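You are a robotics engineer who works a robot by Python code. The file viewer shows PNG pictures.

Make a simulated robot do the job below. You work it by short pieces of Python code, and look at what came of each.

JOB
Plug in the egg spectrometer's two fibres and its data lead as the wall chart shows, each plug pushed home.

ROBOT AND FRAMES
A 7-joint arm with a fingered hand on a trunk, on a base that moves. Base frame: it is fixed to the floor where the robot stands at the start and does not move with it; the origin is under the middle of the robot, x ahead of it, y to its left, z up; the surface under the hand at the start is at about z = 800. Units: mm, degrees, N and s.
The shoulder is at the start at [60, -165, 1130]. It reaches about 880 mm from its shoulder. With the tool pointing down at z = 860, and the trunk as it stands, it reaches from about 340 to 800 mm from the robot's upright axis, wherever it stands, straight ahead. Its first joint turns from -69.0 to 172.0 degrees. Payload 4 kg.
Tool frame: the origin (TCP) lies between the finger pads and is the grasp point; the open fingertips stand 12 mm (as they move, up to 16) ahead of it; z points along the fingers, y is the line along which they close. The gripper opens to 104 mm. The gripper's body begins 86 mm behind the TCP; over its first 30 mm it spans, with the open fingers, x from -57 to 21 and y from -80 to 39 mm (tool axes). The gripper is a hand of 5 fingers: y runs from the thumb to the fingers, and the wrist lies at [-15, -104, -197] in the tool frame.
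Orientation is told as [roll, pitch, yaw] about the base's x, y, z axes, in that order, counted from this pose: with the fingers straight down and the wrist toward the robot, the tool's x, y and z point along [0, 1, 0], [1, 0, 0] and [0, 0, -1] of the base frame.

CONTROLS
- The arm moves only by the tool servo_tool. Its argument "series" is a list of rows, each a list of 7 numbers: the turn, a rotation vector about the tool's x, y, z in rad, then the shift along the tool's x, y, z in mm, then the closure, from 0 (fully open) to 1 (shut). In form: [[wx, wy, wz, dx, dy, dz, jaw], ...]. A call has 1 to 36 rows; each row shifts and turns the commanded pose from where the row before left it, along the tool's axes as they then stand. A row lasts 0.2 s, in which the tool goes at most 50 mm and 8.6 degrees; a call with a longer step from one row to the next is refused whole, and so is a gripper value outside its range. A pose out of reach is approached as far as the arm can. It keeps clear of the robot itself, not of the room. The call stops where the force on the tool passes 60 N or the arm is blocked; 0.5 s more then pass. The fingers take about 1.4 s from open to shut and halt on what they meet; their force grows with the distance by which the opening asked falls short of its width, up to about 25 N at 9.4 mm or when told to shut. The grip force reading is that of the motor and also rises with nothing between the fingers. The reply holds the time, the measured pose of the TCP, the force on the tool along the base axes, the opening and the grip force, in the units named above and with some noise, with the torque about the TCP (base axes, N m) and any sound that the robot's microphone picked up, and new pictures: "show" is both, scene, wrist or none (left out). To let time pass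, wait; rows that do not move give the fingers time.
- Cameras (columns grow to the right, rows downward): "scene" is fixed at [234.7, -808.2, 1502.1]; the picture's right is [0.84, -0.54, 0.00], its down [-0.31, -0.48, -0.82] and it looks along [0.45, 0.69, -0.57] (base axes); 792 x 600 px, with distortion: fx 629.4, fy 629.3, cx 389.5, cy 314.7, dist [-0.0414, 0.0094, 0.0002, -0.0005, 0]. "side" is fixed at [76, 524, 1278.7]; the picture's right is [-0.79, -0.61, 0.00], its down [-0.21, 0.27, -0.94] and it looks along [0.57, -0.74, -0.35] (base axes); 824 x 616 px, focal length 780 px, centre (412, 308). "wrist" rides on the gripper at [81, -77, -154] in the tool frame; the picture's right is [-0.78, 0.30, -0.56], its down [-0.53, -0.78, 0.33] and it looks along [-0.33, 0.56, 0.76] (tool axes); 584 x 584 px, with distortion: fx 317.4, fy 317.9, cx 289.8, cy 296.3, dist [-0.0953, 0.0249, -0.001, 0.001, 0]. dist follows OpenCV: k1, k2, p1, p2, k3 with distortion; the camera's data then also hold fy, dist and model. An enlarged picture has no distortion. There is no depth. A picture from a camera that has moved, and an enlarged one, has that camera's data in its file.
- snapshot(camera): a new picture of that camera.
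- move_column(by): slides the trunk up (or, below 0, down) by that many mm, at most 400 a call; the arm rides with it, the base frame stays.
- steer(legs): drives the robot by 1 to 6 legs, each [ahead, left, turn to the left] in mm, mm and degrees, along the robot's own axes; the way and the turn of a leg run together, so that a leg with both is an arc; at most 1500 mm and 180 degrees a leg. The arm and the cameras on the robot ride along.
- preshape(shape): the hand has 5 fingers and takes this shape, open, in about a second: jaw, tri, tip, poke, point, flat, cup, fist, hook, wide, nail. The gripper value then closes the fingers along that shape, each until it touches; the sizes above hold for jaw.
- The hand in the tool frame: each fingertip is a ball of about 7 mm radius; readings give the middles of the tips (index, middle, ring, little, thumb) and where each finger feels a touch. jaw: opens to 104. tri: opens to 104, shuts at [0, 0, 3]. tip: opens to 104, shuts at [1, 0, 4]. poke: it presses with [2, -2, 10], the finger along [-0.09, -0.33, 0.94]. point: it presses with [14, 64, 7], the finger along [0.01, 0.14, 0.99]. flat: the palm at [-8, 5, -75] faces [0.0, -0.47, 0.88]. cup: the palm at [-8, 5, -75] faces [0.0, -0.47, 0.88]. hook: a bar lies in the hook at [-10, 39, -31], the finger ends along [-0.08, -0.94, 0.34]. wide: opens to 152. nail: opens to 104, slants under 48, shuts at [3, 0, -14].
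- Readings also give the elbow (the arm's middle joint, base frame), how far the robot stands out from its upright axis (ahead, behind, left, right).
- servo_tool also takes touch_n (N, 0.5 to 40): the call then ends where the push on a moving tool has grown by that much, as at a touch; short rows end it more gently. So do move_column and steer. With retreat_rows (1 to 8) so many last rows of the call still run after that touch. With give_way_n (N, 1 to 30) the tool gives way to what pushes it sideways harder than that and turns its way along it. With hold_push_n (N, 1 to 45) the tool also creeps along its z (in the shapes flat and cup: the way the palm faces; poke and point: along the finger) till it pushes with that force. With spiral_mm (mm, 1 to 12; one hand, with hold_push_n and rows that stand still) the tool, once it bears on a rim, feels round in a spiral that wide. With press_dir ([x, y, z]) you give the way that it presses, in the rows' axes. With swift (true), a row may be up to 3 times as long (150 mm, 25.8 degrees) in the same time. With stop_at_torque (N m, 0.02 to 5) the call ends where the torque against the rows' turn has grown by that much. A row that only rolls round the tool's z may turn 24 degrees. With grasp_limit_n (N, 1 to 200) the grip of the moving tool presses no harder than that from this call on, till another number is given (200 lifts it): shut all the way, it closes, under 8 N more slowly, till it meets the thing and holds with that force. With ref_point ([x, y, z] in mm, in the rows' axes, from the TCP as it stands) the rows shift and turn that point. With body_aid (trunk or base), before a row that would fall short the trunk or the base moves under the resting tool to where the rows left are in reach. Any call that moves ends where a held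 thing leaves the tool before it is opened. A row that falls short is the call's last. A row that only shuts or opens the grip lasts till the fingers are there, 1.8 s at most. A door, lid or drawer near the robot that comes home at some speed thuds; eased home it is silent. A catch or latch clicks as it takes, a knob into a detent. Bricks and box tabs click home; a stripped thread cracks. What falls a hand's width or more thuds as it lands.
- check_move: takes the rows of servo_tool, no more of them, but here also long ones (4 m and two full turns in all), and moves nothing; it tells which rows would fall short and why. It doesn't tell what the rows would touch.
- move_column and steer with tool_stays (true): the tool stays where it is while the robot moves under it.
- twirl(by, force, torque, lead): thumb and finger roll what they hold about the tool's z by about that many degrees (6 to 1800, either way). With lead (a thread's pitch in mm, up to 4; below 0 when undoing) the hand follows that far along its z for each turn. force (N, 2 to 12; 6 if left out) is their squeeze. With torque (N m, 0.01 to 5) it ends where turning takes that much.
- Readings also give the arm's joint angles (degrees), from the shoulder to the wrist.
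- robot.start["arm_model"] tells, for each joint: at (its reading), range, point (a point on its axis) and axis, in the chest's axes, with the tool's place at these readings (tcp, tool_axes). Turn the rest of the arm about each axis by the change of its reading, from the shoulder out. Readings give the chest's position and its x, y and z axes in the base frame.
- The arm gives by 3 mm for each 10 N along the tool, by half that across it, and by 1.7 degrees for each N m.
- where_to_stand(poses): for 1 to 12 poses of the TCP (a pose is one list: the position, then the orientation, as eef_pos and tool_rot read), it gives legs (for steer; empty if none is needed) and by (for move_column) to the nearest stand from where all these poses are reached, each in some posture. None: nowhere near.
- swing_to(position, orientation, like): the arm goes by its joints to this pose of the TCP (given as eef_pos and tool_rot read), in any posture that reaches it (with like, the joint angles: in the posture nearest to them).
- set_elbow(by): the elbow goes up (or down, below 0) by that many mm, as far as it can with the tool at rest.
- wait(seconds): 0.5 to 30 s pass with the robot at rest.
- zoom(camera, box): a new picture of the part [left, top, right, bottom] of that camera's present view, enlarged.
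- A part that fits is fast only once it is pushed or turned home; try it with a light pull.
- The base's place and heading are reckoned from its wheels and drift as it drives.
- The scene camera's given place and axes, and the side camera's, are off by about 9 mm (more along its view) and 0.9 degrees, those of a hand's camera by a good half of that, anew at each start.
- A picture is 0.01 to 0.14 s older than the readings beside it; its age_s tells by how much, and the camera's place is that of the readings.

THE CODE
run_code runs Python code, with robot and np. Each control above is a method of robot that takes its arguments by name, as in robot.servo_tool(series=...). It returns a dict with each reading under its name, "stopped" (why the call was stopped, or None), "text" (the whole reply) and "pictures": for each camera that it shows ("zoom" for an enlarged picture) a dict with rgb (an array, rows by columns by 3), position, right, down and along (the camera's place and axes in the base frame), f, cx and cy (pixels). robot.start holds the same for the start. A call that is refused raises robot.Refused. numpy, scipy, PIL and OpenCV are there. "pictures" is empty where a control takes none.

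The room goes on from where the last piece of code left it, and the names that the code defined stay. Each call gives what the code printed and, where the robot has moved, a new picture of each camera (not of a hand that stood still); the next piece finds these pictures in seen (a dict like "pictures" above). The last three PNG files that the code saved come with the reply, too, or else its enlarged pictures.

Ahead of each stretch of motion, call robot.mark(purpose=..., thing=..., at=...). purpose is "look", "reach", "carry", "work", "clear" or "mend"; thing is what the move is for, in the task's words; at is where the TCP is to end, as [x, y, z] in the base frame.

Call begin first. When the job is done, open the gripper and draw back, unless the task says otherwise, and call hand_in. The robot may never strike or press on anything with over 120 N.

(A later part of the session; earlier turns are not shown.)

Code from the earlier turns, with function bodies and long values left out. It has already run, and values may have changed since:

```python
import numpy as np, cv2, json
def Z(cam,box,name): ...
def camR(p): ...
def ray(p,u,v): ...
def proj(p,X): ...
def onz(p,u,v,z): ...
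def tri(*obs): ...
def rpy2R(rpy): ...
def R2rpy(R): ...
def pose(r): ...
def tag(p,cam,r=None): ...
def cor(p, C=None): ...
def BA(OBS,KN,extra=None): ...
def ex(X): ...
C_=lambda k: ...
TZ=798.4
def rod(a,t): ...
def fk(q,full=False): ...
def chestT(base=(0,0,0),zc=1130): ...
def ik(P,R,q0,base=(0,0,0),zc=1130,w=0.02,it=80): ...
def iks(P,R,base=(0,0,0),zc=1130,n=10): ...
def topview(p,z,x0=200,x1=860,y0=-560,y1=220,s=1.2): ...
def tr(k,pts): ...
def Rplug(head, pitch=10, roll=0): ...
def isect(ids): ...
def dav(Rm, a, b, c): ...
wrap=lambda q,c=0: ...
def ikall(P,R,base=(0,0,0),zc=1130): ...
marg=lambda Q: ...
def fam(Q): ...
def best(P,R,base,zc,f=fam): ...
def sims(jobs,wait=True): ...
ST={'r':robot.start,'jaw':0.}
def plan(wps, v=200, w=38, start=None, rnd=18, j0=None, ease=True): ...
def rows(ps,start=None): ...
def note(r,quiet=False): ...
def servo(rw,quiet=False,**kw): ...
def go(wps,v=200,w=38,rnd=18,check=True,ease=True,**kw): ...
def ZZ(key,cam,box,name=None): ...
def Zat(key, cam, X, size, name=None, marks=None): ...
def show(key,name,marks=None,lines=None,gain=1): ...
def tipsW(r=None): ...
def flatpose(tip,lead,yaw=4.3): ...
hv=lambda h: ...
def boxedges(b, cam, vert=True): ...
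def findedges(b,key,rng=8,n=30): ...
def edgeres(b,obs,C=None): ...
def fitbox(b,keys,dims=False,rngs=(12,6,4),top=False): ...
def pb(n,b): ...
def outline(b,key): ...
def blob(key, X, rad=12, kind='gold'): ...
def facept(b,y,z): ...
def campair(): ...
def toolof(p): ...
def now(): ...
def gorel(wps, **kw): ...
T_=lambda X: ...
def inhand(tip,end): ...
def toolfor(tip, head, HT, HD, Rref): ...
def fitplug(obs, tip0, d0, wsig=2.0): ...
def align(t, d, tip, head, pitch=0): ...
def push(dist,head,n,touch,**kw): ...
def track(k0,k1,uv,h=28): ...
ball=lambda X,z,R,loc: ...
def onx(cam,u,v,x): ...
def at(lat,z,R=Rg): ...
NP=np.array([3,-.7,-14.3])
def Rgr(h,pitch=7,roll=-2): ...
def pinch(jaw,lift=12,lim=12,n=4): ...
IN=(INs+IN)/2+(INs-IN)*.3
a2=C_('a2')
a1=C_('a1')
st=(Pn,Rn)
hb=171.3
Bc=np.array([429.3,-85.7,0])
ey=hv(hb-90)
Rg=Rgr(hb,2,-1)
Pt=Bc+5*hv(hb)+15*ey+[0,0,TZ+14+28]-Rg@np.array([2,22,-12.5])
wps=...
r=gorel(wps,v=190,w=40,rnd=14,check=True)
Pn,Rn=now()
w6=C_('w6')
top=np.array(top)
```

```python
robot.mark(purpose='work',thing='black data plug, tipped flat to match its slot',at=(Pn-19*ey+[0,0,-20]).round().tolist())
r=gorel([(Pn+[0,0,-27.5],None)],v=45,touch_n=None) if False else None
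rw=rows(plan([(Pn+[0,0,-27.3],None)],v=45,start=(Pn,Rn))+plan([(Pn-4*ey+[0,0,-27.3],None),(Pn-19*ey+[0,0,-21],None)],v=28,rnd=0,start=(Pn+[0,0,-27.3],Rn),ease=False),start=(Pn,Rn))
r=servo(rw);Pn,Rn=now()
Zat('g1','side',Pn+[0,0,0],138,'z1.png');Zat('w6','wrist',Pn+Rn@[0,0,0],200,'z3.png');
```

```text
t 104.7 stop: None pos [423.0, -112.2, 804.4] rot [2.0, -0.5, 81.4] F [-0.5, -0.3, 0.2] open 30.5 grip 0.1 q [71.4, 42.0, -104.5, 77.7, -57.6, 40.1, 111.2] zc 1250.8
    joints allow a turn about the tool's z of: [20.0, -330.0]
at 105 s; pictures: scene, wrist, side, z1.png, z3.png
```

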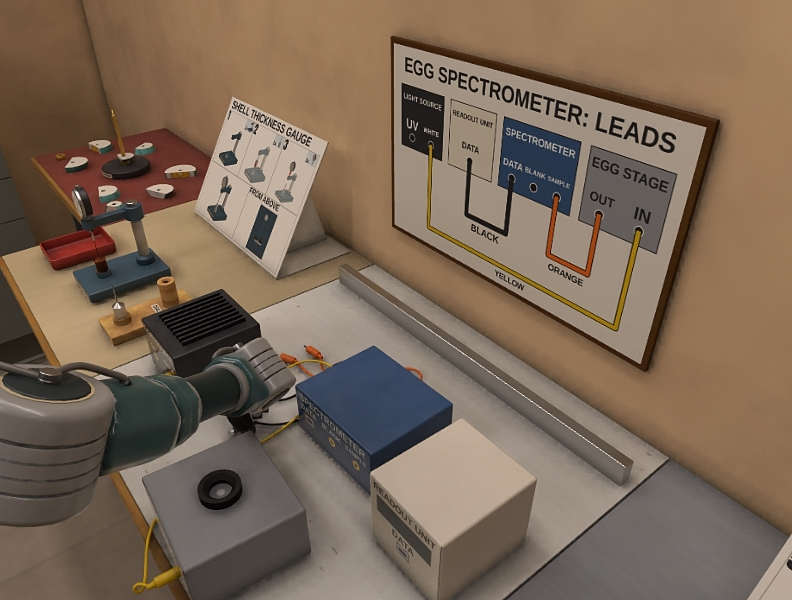

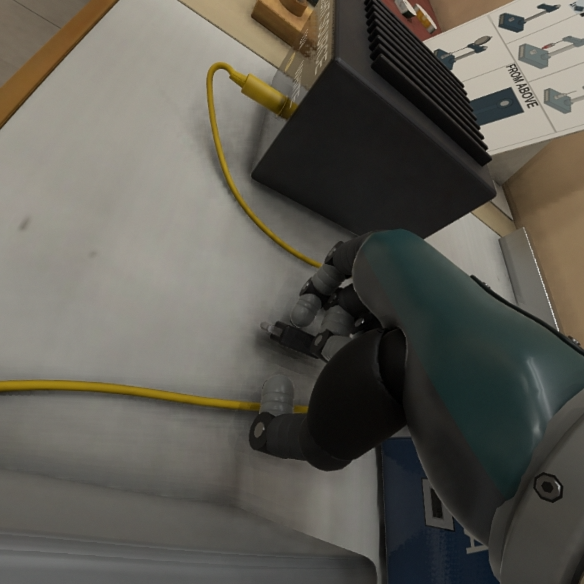

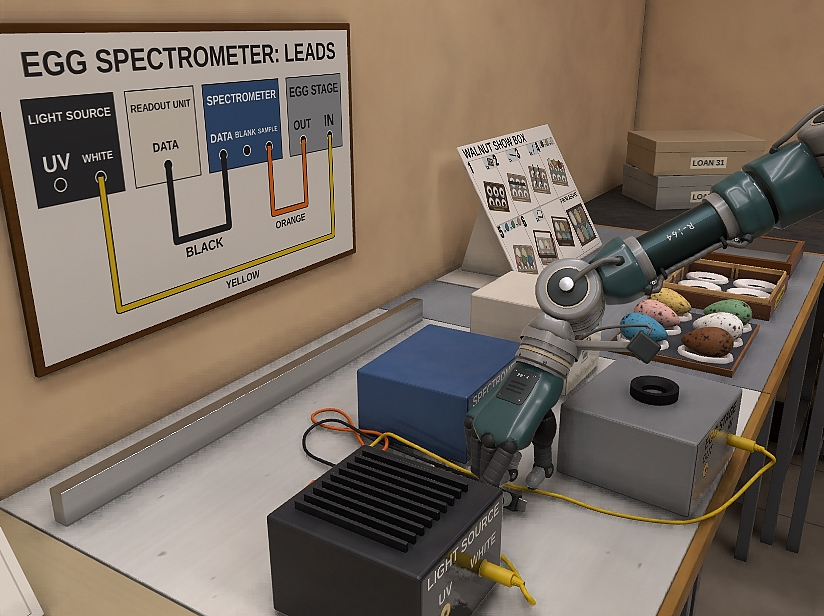

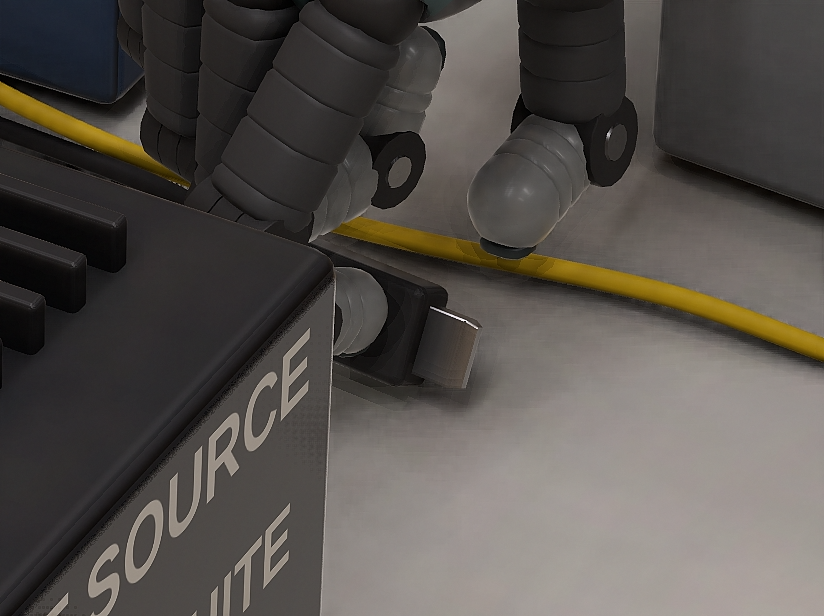

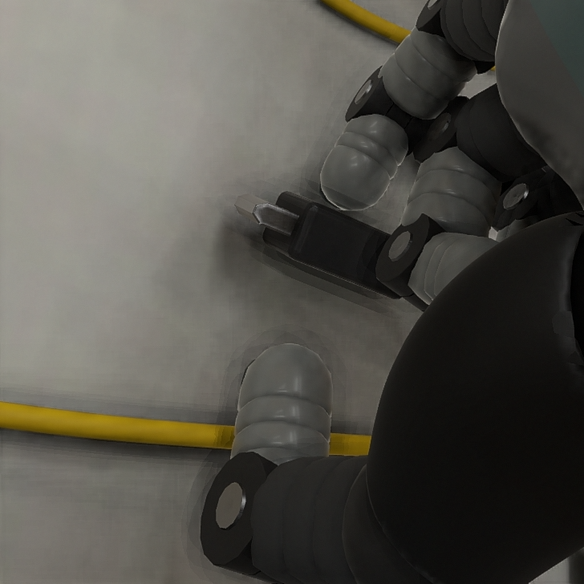

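```python
r=gorel([(Pn-5*ey+[0,0,-1],None,.8)],v=12,ease=False,extra=[[0,0,0,0,0,0,.8]]);Pn,Rn=now();print(r['fingertips'])
Zat('g1','side',Pn+[0,0,0],138,'z1.png');Zat('w6','wrist',Pn+Rn@[0,0,0],200,'z3.png');
```

```text
t 106.3 stop: None pos [421.5, -117.1, 805.5] rot [2.0, -0.5, 81.4] F [0.5, -0.3, 1.0] open 20.6 grip 0.1 q [71.3, 42.4, -104.3, 77.6, -57.4, 40.4, 110.7] zc 1250.8
    touch: [[-1.8, 11.2, -8.4], -, -, -, -] | joints allow a turn about the tool's z of: [20.0, -330.0]
[[3.5, 17.1, -14.4], [-9.2, -3.7, -49.6], [-24.9, -6.6, -56.6], [-36.8, -7.8, -62.6], [1.3, -16.2, -16.5]]
at 107 s; pictures: scene, wrist, side, z1.png, z3.png
```

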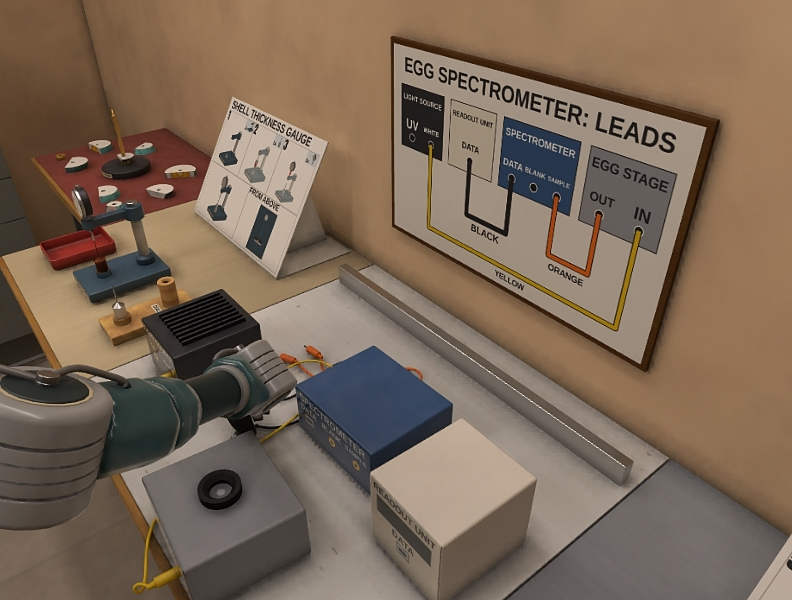

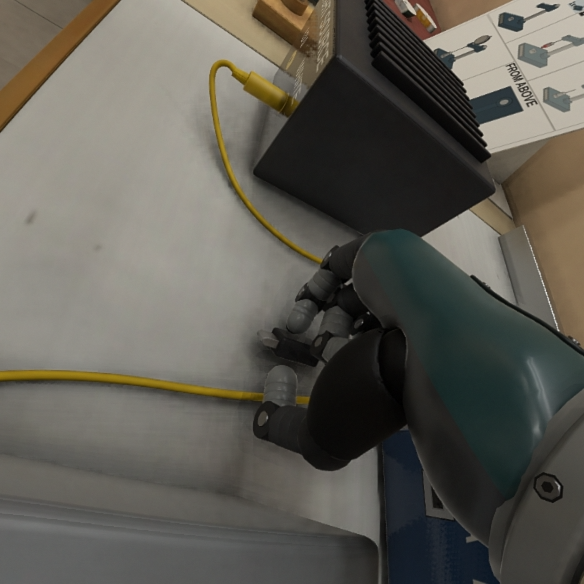

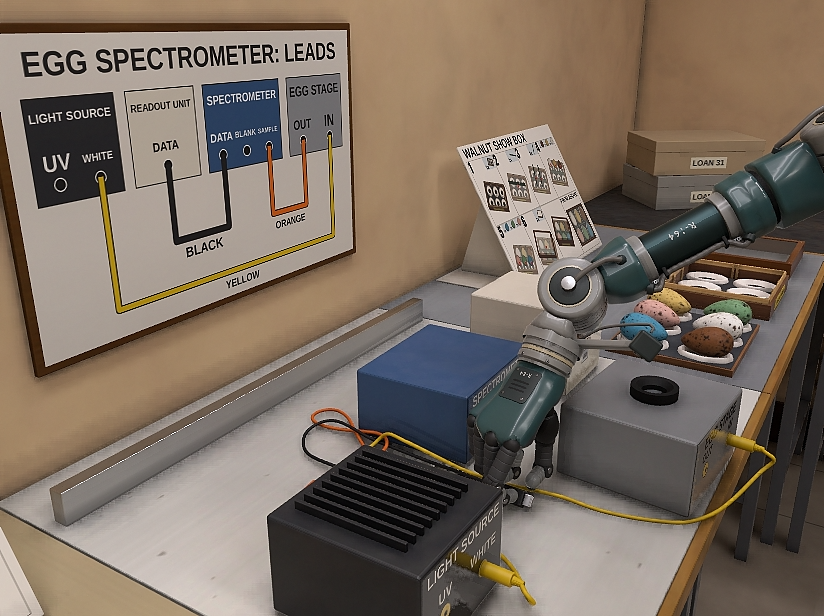

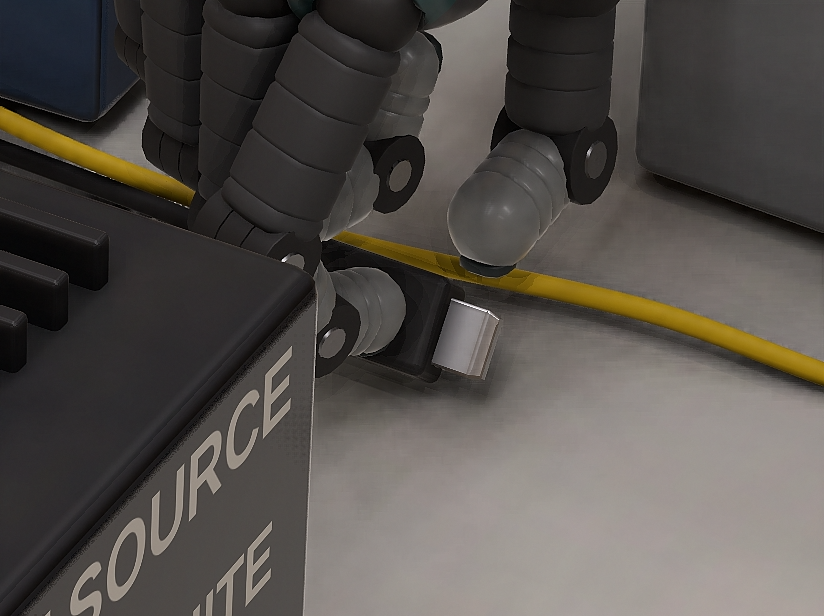

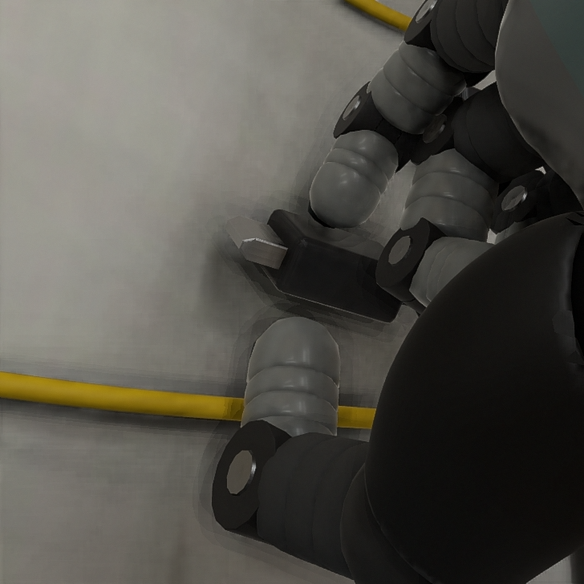

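```python
Zat('g2','scene',[470,-80,805],132,'z2.png');Zat('g3','side',[640,-80,805],160,'z1.png');ZZ('w7','wrist',[240,295,340,395]);show('w7','z3.png',gain=2.2)
```

```text
at 107 s; pictures: z2.png, z1.png, z3.png
```

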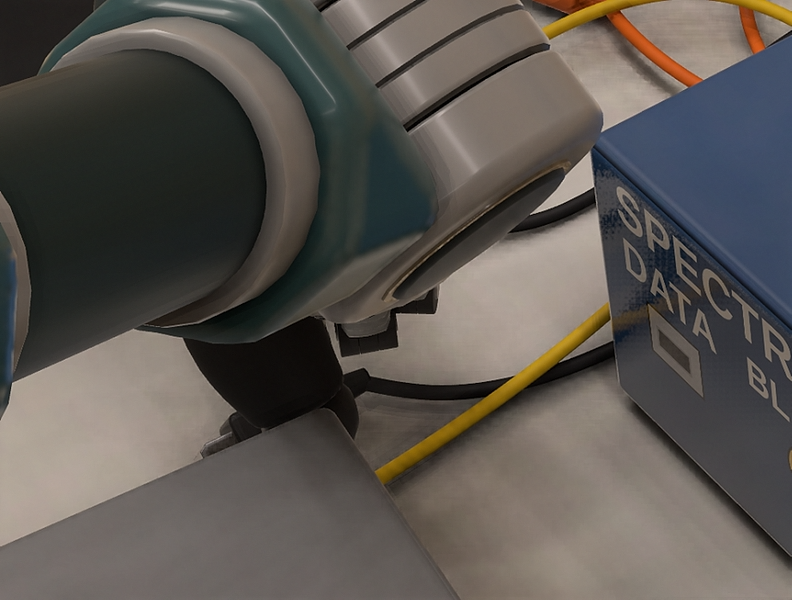

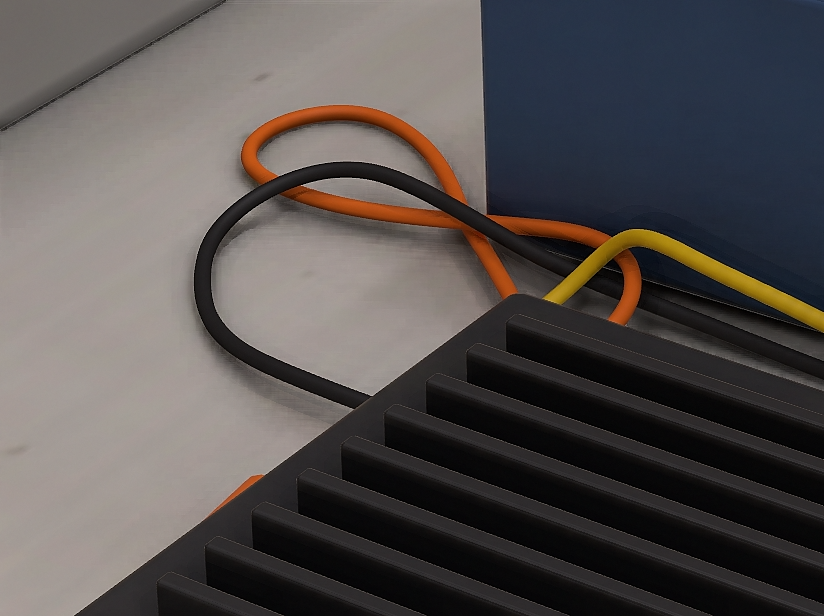

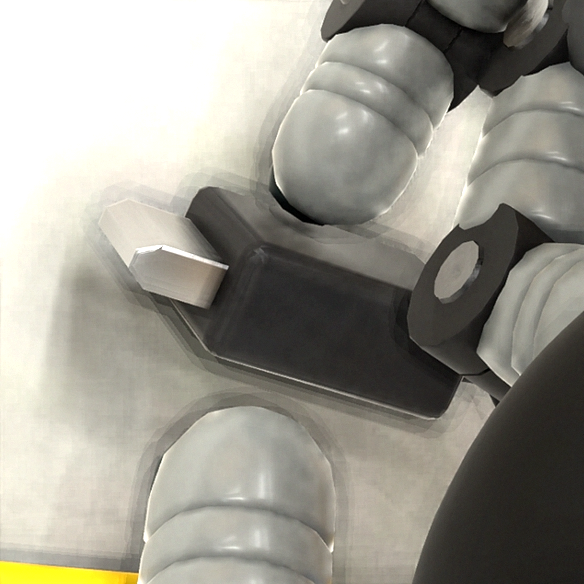

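```python
robot.mark(purpose='work',thing='black data plug, pressed flat',at=(Pn+[0,0,-4]).round().tolist())
r=gorel([(Pn-2.5*ey+[0,0,1],None,.88),(Pn-3.5*ey+[0,0,-4.5],None,.88)],v=7,rnd=0,ease=False,touch_n=3,extra=[[0,0,0,0,0,0,.88]]);Pn,Rn=now();print(r['fingertips'])
Zat('g1','side',Pn+[0,0,0],138,'z1.png');ZZ('w7','wrist',[235,290,345,400]);show('w7','z3.png',gain=1.8)
```

```text
t 108.0 stop: stopped in row 4: the force on the tool changed by as much as was asked; the commanded pose now lies on the row's line, as far along as the tool got pos [419.7, -119.0, 805.4] rot [2.0, -0.5, 81.4] F [-0.1, -0.5, 0.2] open 7.2 grip 5.7 q [71.3, 42.7, -104.3, 77.8, -57.4, 40.5, 110.6] zc 1250.8
    joints allow a turn about the tool's z of: [20.0, -330.0] | stopped in row 4: the force on the tool changed by as much as was asked; the commanded pose now lies on the row's line, as far along as the tool got
[[3.8, 8.8, -14.6], [-8.6, -3.4, -56.5], [-25.5, -7.4, -62.0], [-36.1, -6.9, -69.3], [2.7, -9.6, -16.8]]
at 108 s; pictures: scene, wrist, side, z1.png, z3.png
```

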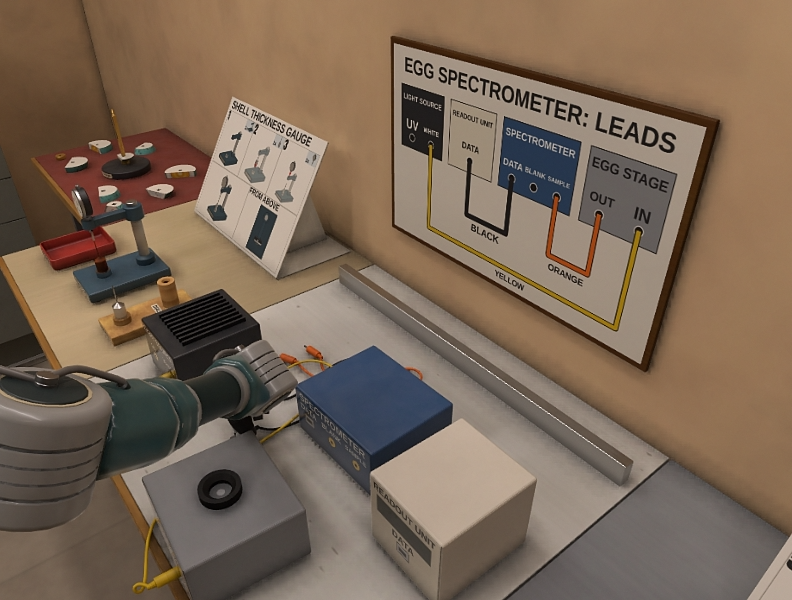

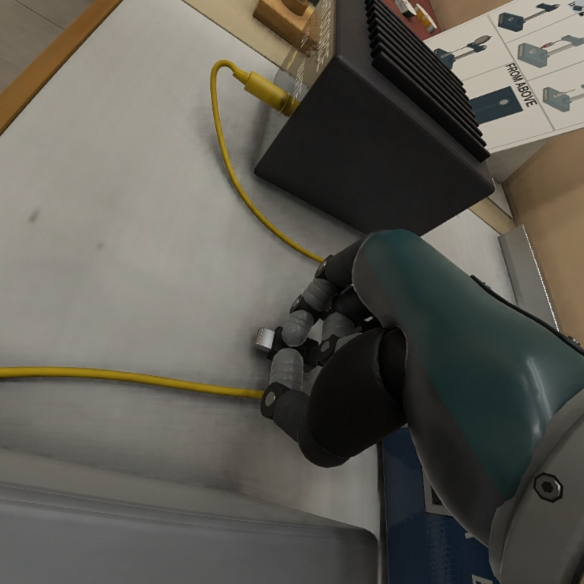

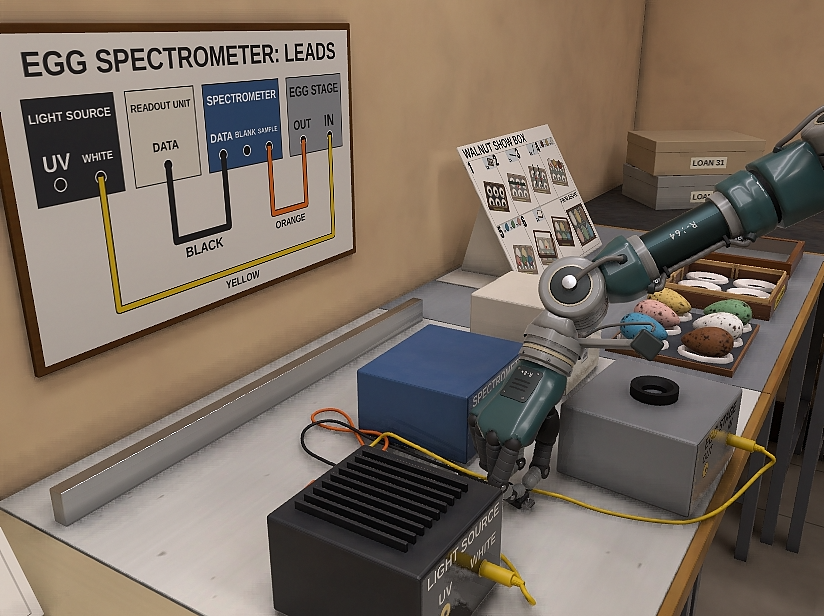

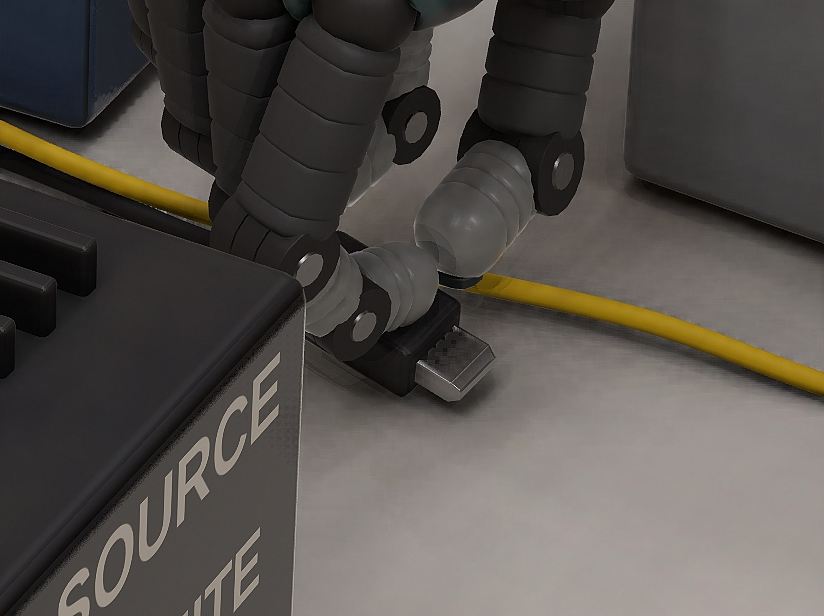

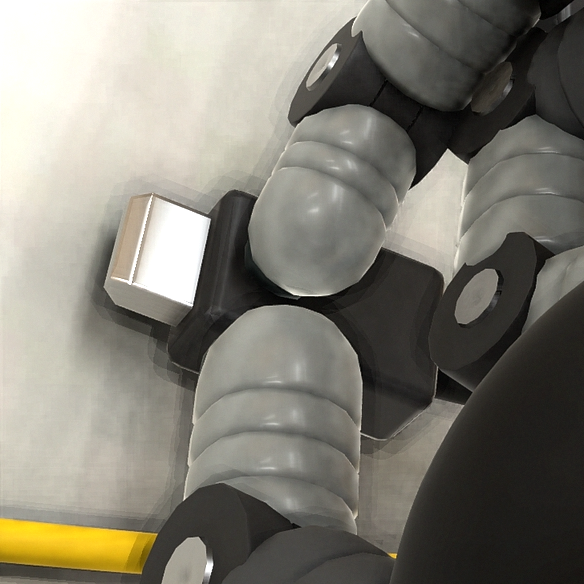

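```python
w7=C_('w7');g1=C_('g1');DZ=1.3
root=onz(w7,202,260,TZ+DZ+7);rear=onz(w7,436,332,TZ+DZ+10);e1=onz(w7,210,214,TZ+DZ+7)-onz(w7,195,306,TZ+DZ+7);print(root,rear,np.degrees(np.arctan2(*(root-rear)[[1,0]])),np.degrees(np.arctan2(e1[1],e1[0]))+90,np.linalg.norm(e1))
e2=onz(g1,418,362,TZ+7)-onz(g1,458,327,TZ+7);print(onz(g1,438,344.5,TZ+7),np.degrees(np.arctan2(e2[1],e2[0]))+90,np.linalg.norm(e2))
hb=np.degrees(np.arctan2(*(root-rear)[[1,0]]))%360;Rg=Rgr(hb,3,-1.5);cur=Pn+Rn@NP;G=root-19.5*hv(hb);G[2]=TZ+DZ+8.7+7;Pe=G-Rg@NP;print(hb,cur,G)
robot.mark(purpose='reach',thing='black data lead, first plug',at=(Pe-[0,0,7]).round().tolist())
r=gorel([((Pn+Pe)/2*[1,1,0]+[0,0,Pn[2]+1],Rg,.7),(Pe*[1,1,0]+[0,0,Pn[2]],Rg,.7),(Pe,Rg,.7)],v=14,w=22,rnd=0,extra=[[0,0,0,0,0,0,.7]]);Pn,Rn=now();print(r['fingertips'])
Zat('g1','side',Pn+[0,0,5],138,'z1.png');ZZ('w7','wrist',[225,280,365,420]);show('w7','z3.png',gain=1.8)
```

```text
[ 412.3  -113.34  806.7 ] [ 442.86 -112.05  809.7 ] -177.57085398295897 182.5430259580057 11.132322525655061
[ 412.58 -114.21  805.4 ] 178.91383520665784 13.836495296664664
182.42914601704103 [ 417.86 -120.43  820.26] [ 431.79 -112.52  815.4 ]
t 110.8 stop: None pos [433.9, -110.9, 798.9] rot [2.9, -1.8, 92.3] F [-0.2, 0.3, -0.4] open 30.8 grip 0.0 q [68.9, 36.7, -100.1, 66.7, -52.8, 52.2, 96.5] zc 1250.8
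    joints allow a turn about the tool's z of: [30.0, -310.0]
[[2.3, 22.4, -13.6], [-8.9, -2.6, -48.0], [-24.7, -6.7, -55.0], [-36.0, -7.2, -62.1], [2.1, -22.6, -15.0]]
at 111 s; pictures: scene, wrist, side, z1.png, z3.png
```

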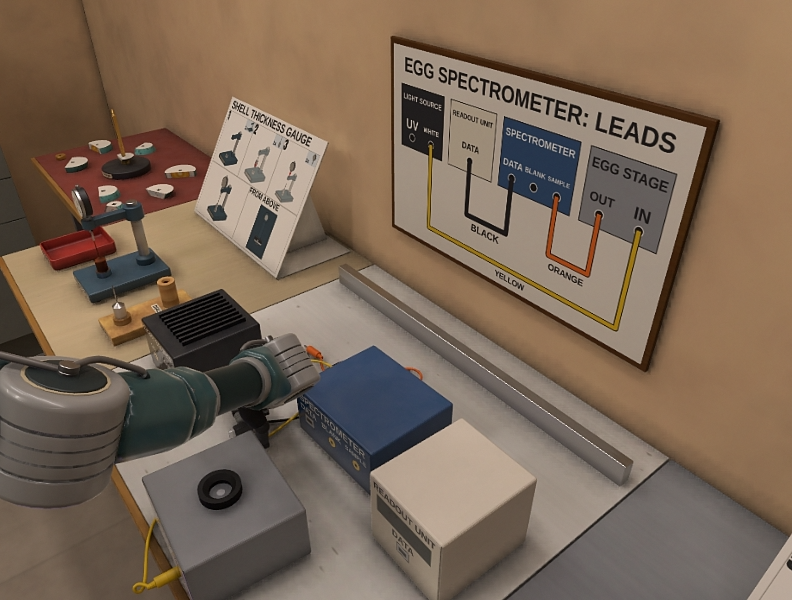

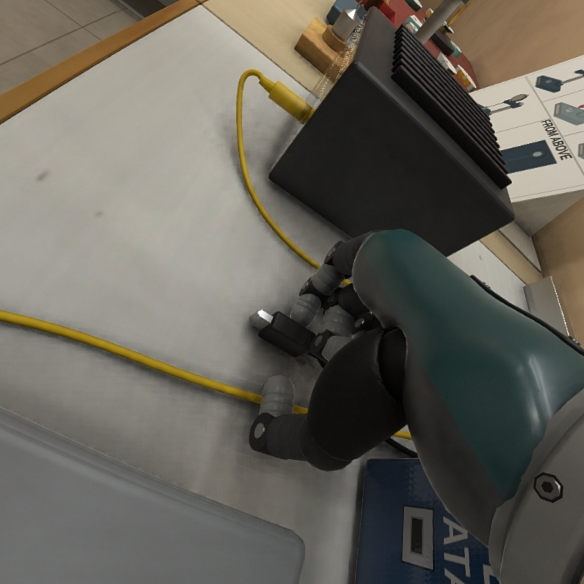

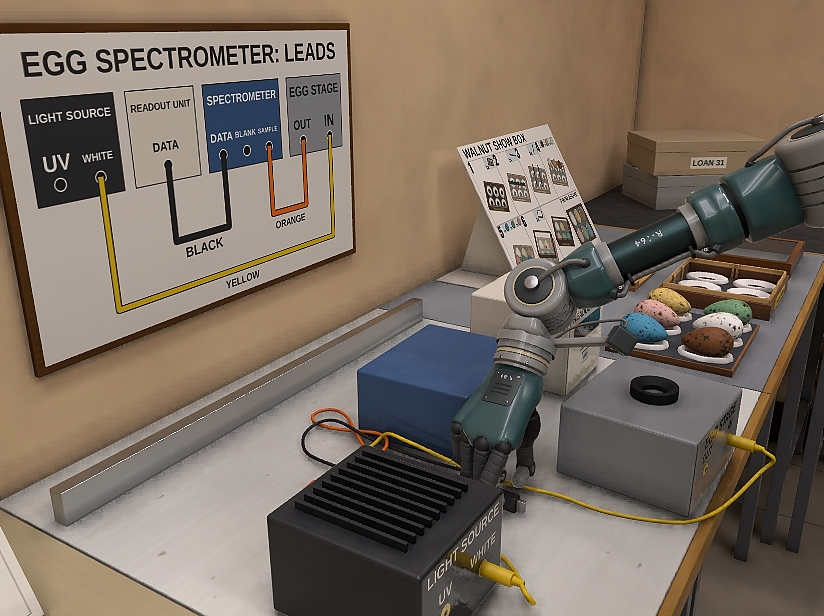

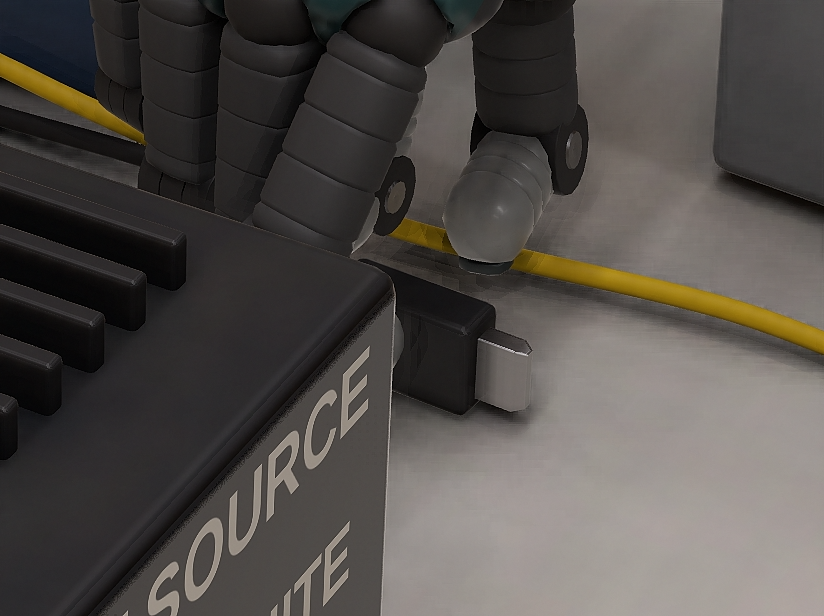

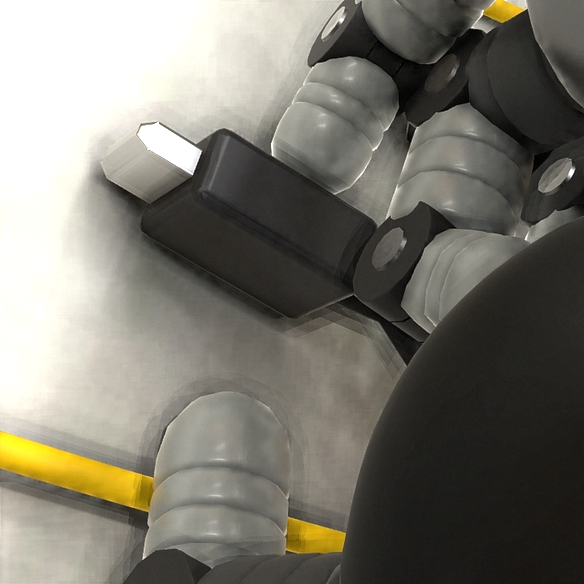

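```python
w7=C_('w7');top=np.array([onz(w7,u,v,TZ+DZ+17.5) for u,v in((222,130),(198,192),(374,222),(345,280))]);c=top.mean(0);hb=np.degrees(np.arctan2(*(top[0]+top[1]-top[2]-top[3])[[1,0]]))%360;print(top[:,:2],c,hb,Pn+Rn@NP)
Rg=Rgr(hb,3,-3);G=c-4.5*hv(hb);G[2]=(Pn+Rn@NP)[2]-2;Pe=G-Rg@NP
robot.mark(purpose='mend',thing='black data lead, first plug (it stood up again)',at=Pe.round().tolist())
r=gorel([(Pe,Rg,.78)],v=20,w=20)
r=pinch(.78)
Pn,Rn=now();ZZ('w7','wrist',[225,280,365,420]);show('w7','z3.png',gain=1.8);Zat('g1','side',Pn+[0,0,5],138,'z1.png');
```

```text
[[ 414.34  -98.91]
 [ 414.63 -109.16]
 [ 440.58  -97.66]
 [ 439.03 -108.31]] [ 427.15 -103.51  817.2 ] 182.36568909073713 [ 431.05 -112.08  813.53]
t 112.1 stop: None pos [433.5, -103.4, 798.3] rot [2.9, -2.8, 92.3] F [-0.4, -0.2, -0.3] open 22.0 grip 0.0 q [68.2, 36.0, -99.4, 66.0, -52.2, 52.1, 95.9] zc 1250.8
    joints allow a turn about the tool's z of: [40.0, -320.0]
t 113.2 stop: None pos [435.5, -102.5, 795.1] rot [2.8, -2.8, 92.3] F [0.8, -0.4, 1.5] open 22.4 grip 0.1 q [67.7, 35.5, -99.3, 65.4, -52.1, 52.0, 95.5] zc 1250.9
    mean force: [0.07, -0.23, 0.08] | touch: [-, [-6.7, 3.4, -24.0], -, -, -] | joints allow a turn about the tool's z of: [40.0, -320.0]
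t 115.6 stop: None pos [435.1, -103.0, 793.3] rot [2.9, -2.9, 92.3] F [0.4, -0.1, 3.2] open 7.6 grip 4.8 q [67.6, 35.4, -99.3, 65.0, -52.0, 52.1, 95.1] zc 1250.9
    mean force: [0.08, -0.44, 1.95] | touch: [[0.8, 4.5, -10.6], -, -, -, [1.9, -8.1, -13.8]] | joints allow a turn about the tool's z of: [40.0, -330.0]
[3.4, 9.6, -13.3] [3.8, -12.6, -14.7]
at 116 s; pictures: scene, wrist, side, z3.png, z1.png
```

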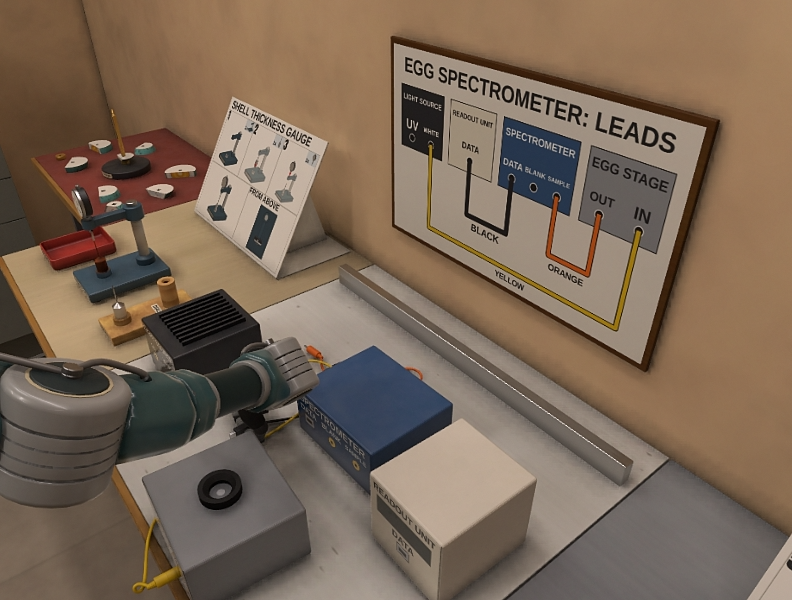

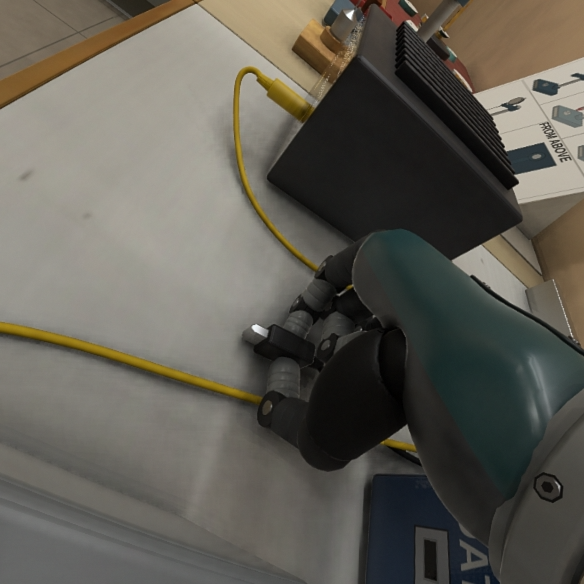

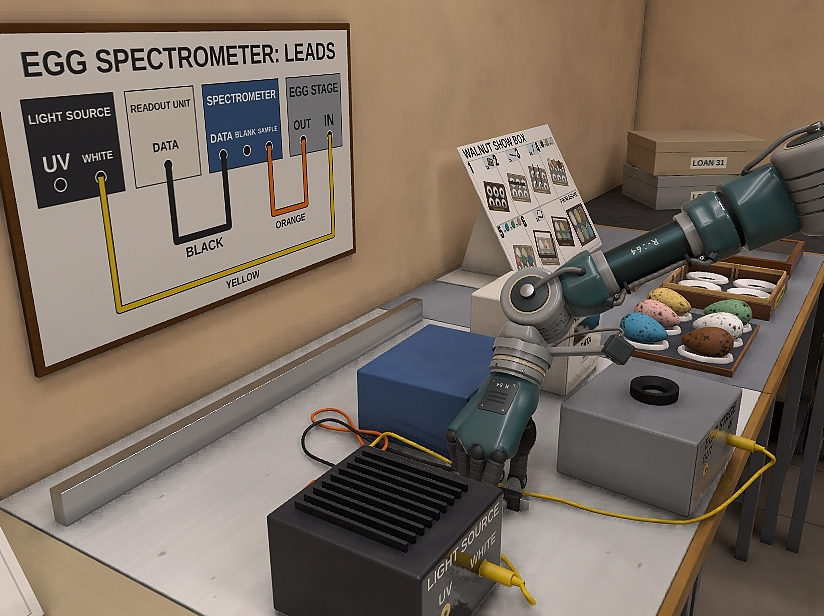

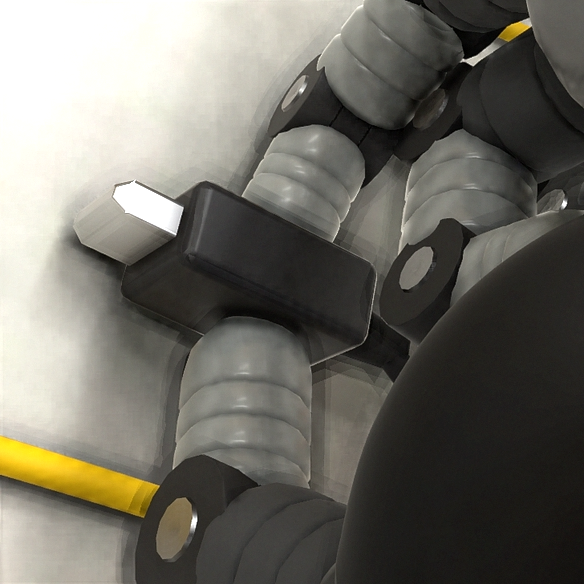

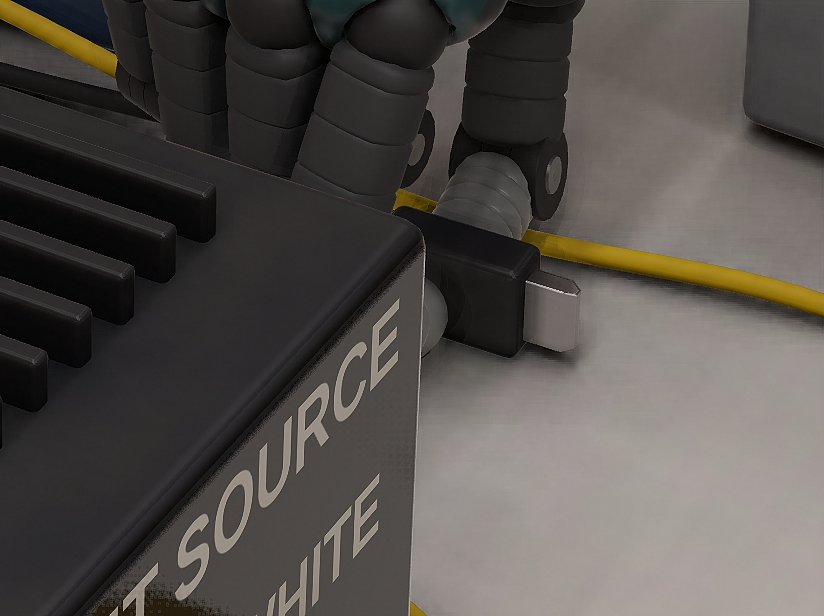

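```python
import inspect
print(ST)
a=robot.snapshot(camera='scene'); b=robot.snapshot(camera='side'); c=robot.snapshot(camera='wrist')
from PIL import Image
Image.fromarray(a['pictures']['scene']['rgb']).save('s.png')
Image.fromarray(b['pictures']['side']['rgb']).save('d.png')
Image.fromarray(c['pictures']['wrist']['rgb']).save('w.png')
```

```text
{'r': {'stopped': None, 'text': "time: 115.6\neef_pos: [435.1, -103.0, 793.3]\ntool_rot: [2.9, -2.9, 92.3]\nft_force: [0.4, -0.1, 3.2]\nmean force: [0.08, -0.44, 1.95]\nwrist_torque: [0.0, -0.03, 0.02]\nopening: 7.6\nfinger_force: 4.8\nshape: nail\nfingertips: [[3.4, 9.6, -13.3], [-8.3, -4.2, -57.5], [-24.9, -4.9, -63.9], [-36.1, -5.5, -69.6], [3.8, -12.6, -14.7]]\ntouch: [[0.8, 4.5, -10.6], -, -, -, [1.9, -8.1, -13.8]]\njoint angles: [67.6, 35.4, -99.3, 65.0, -52.0, 52.1, 95.1]\nelbow: [211.0, -347.7, 1135.0]\njoints allow a turn about the tool's z of: [40.0, -330.0]\ntrunk travel left (down, up): [-745.0, 165.0]\nrobot x, y, heading: [-109.6, -1.6, -0.3]\nstands out: [622.0, 240.0, 240.0, 419.0]\nchest position: [-105.8, -4.0, 1250.9]\nchest axes: [[1.0, -0.0059, -0.0025], [0.0059, 1.0, 0.0024], [0.0025, -0.0024, 1.0]]", 'time': 115.6, 'eef_pos': [435.1, -103.0, 793.3], 'tool_rot': [2.9, -2.9, 92.3], 'ft_force': [0.4, -0.1, 3.2], 'mean force': [0.08, -0.44, 1.95], 'wrist_torque': [0.0, -0.03, 0.02], 'opening': 7.6, 'finger_force': 4.8, 'shape': 'nail', 'fingertips': [[3.4, 9.6, -13.3], [-8.3, -4.2, -57.5], [-24.9, -4.9, -63.9], [-36.1, -5.5, -69.6], [3.8, -12.6, -14.7]], 'touch': [[0.8, 4.5, -10.6], None, None, None, [1.9, -8.1, -13.8]], 'joint angles': [67.6, 35.4, -99.3, 65.0, -52.0, 52.1, 95.1], 'elbow': [211.0, -347.7, 1135.0], "joints allow a turn about the tool's z of": [40.0, -330.0], 'trunk travel left (down, up)':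 [-745.0, 165.0], 'robot x, y, heading': [-109.6, -1.6, -0.3], 'stands out': [622.0, 240.0, 240.0, 419.0], 'chest position': [-105.8, -4.0, 1250.9], 'chest axes': [[1.0, -0.0059, -0.0025], [0.0059, 1.0, 0.0024], [0.0025, -0.0024, 1.0]], 'pictures': {}}, 'jaw': 1.0}
at 116 s; pictures: s.png, d.png, w.png
```

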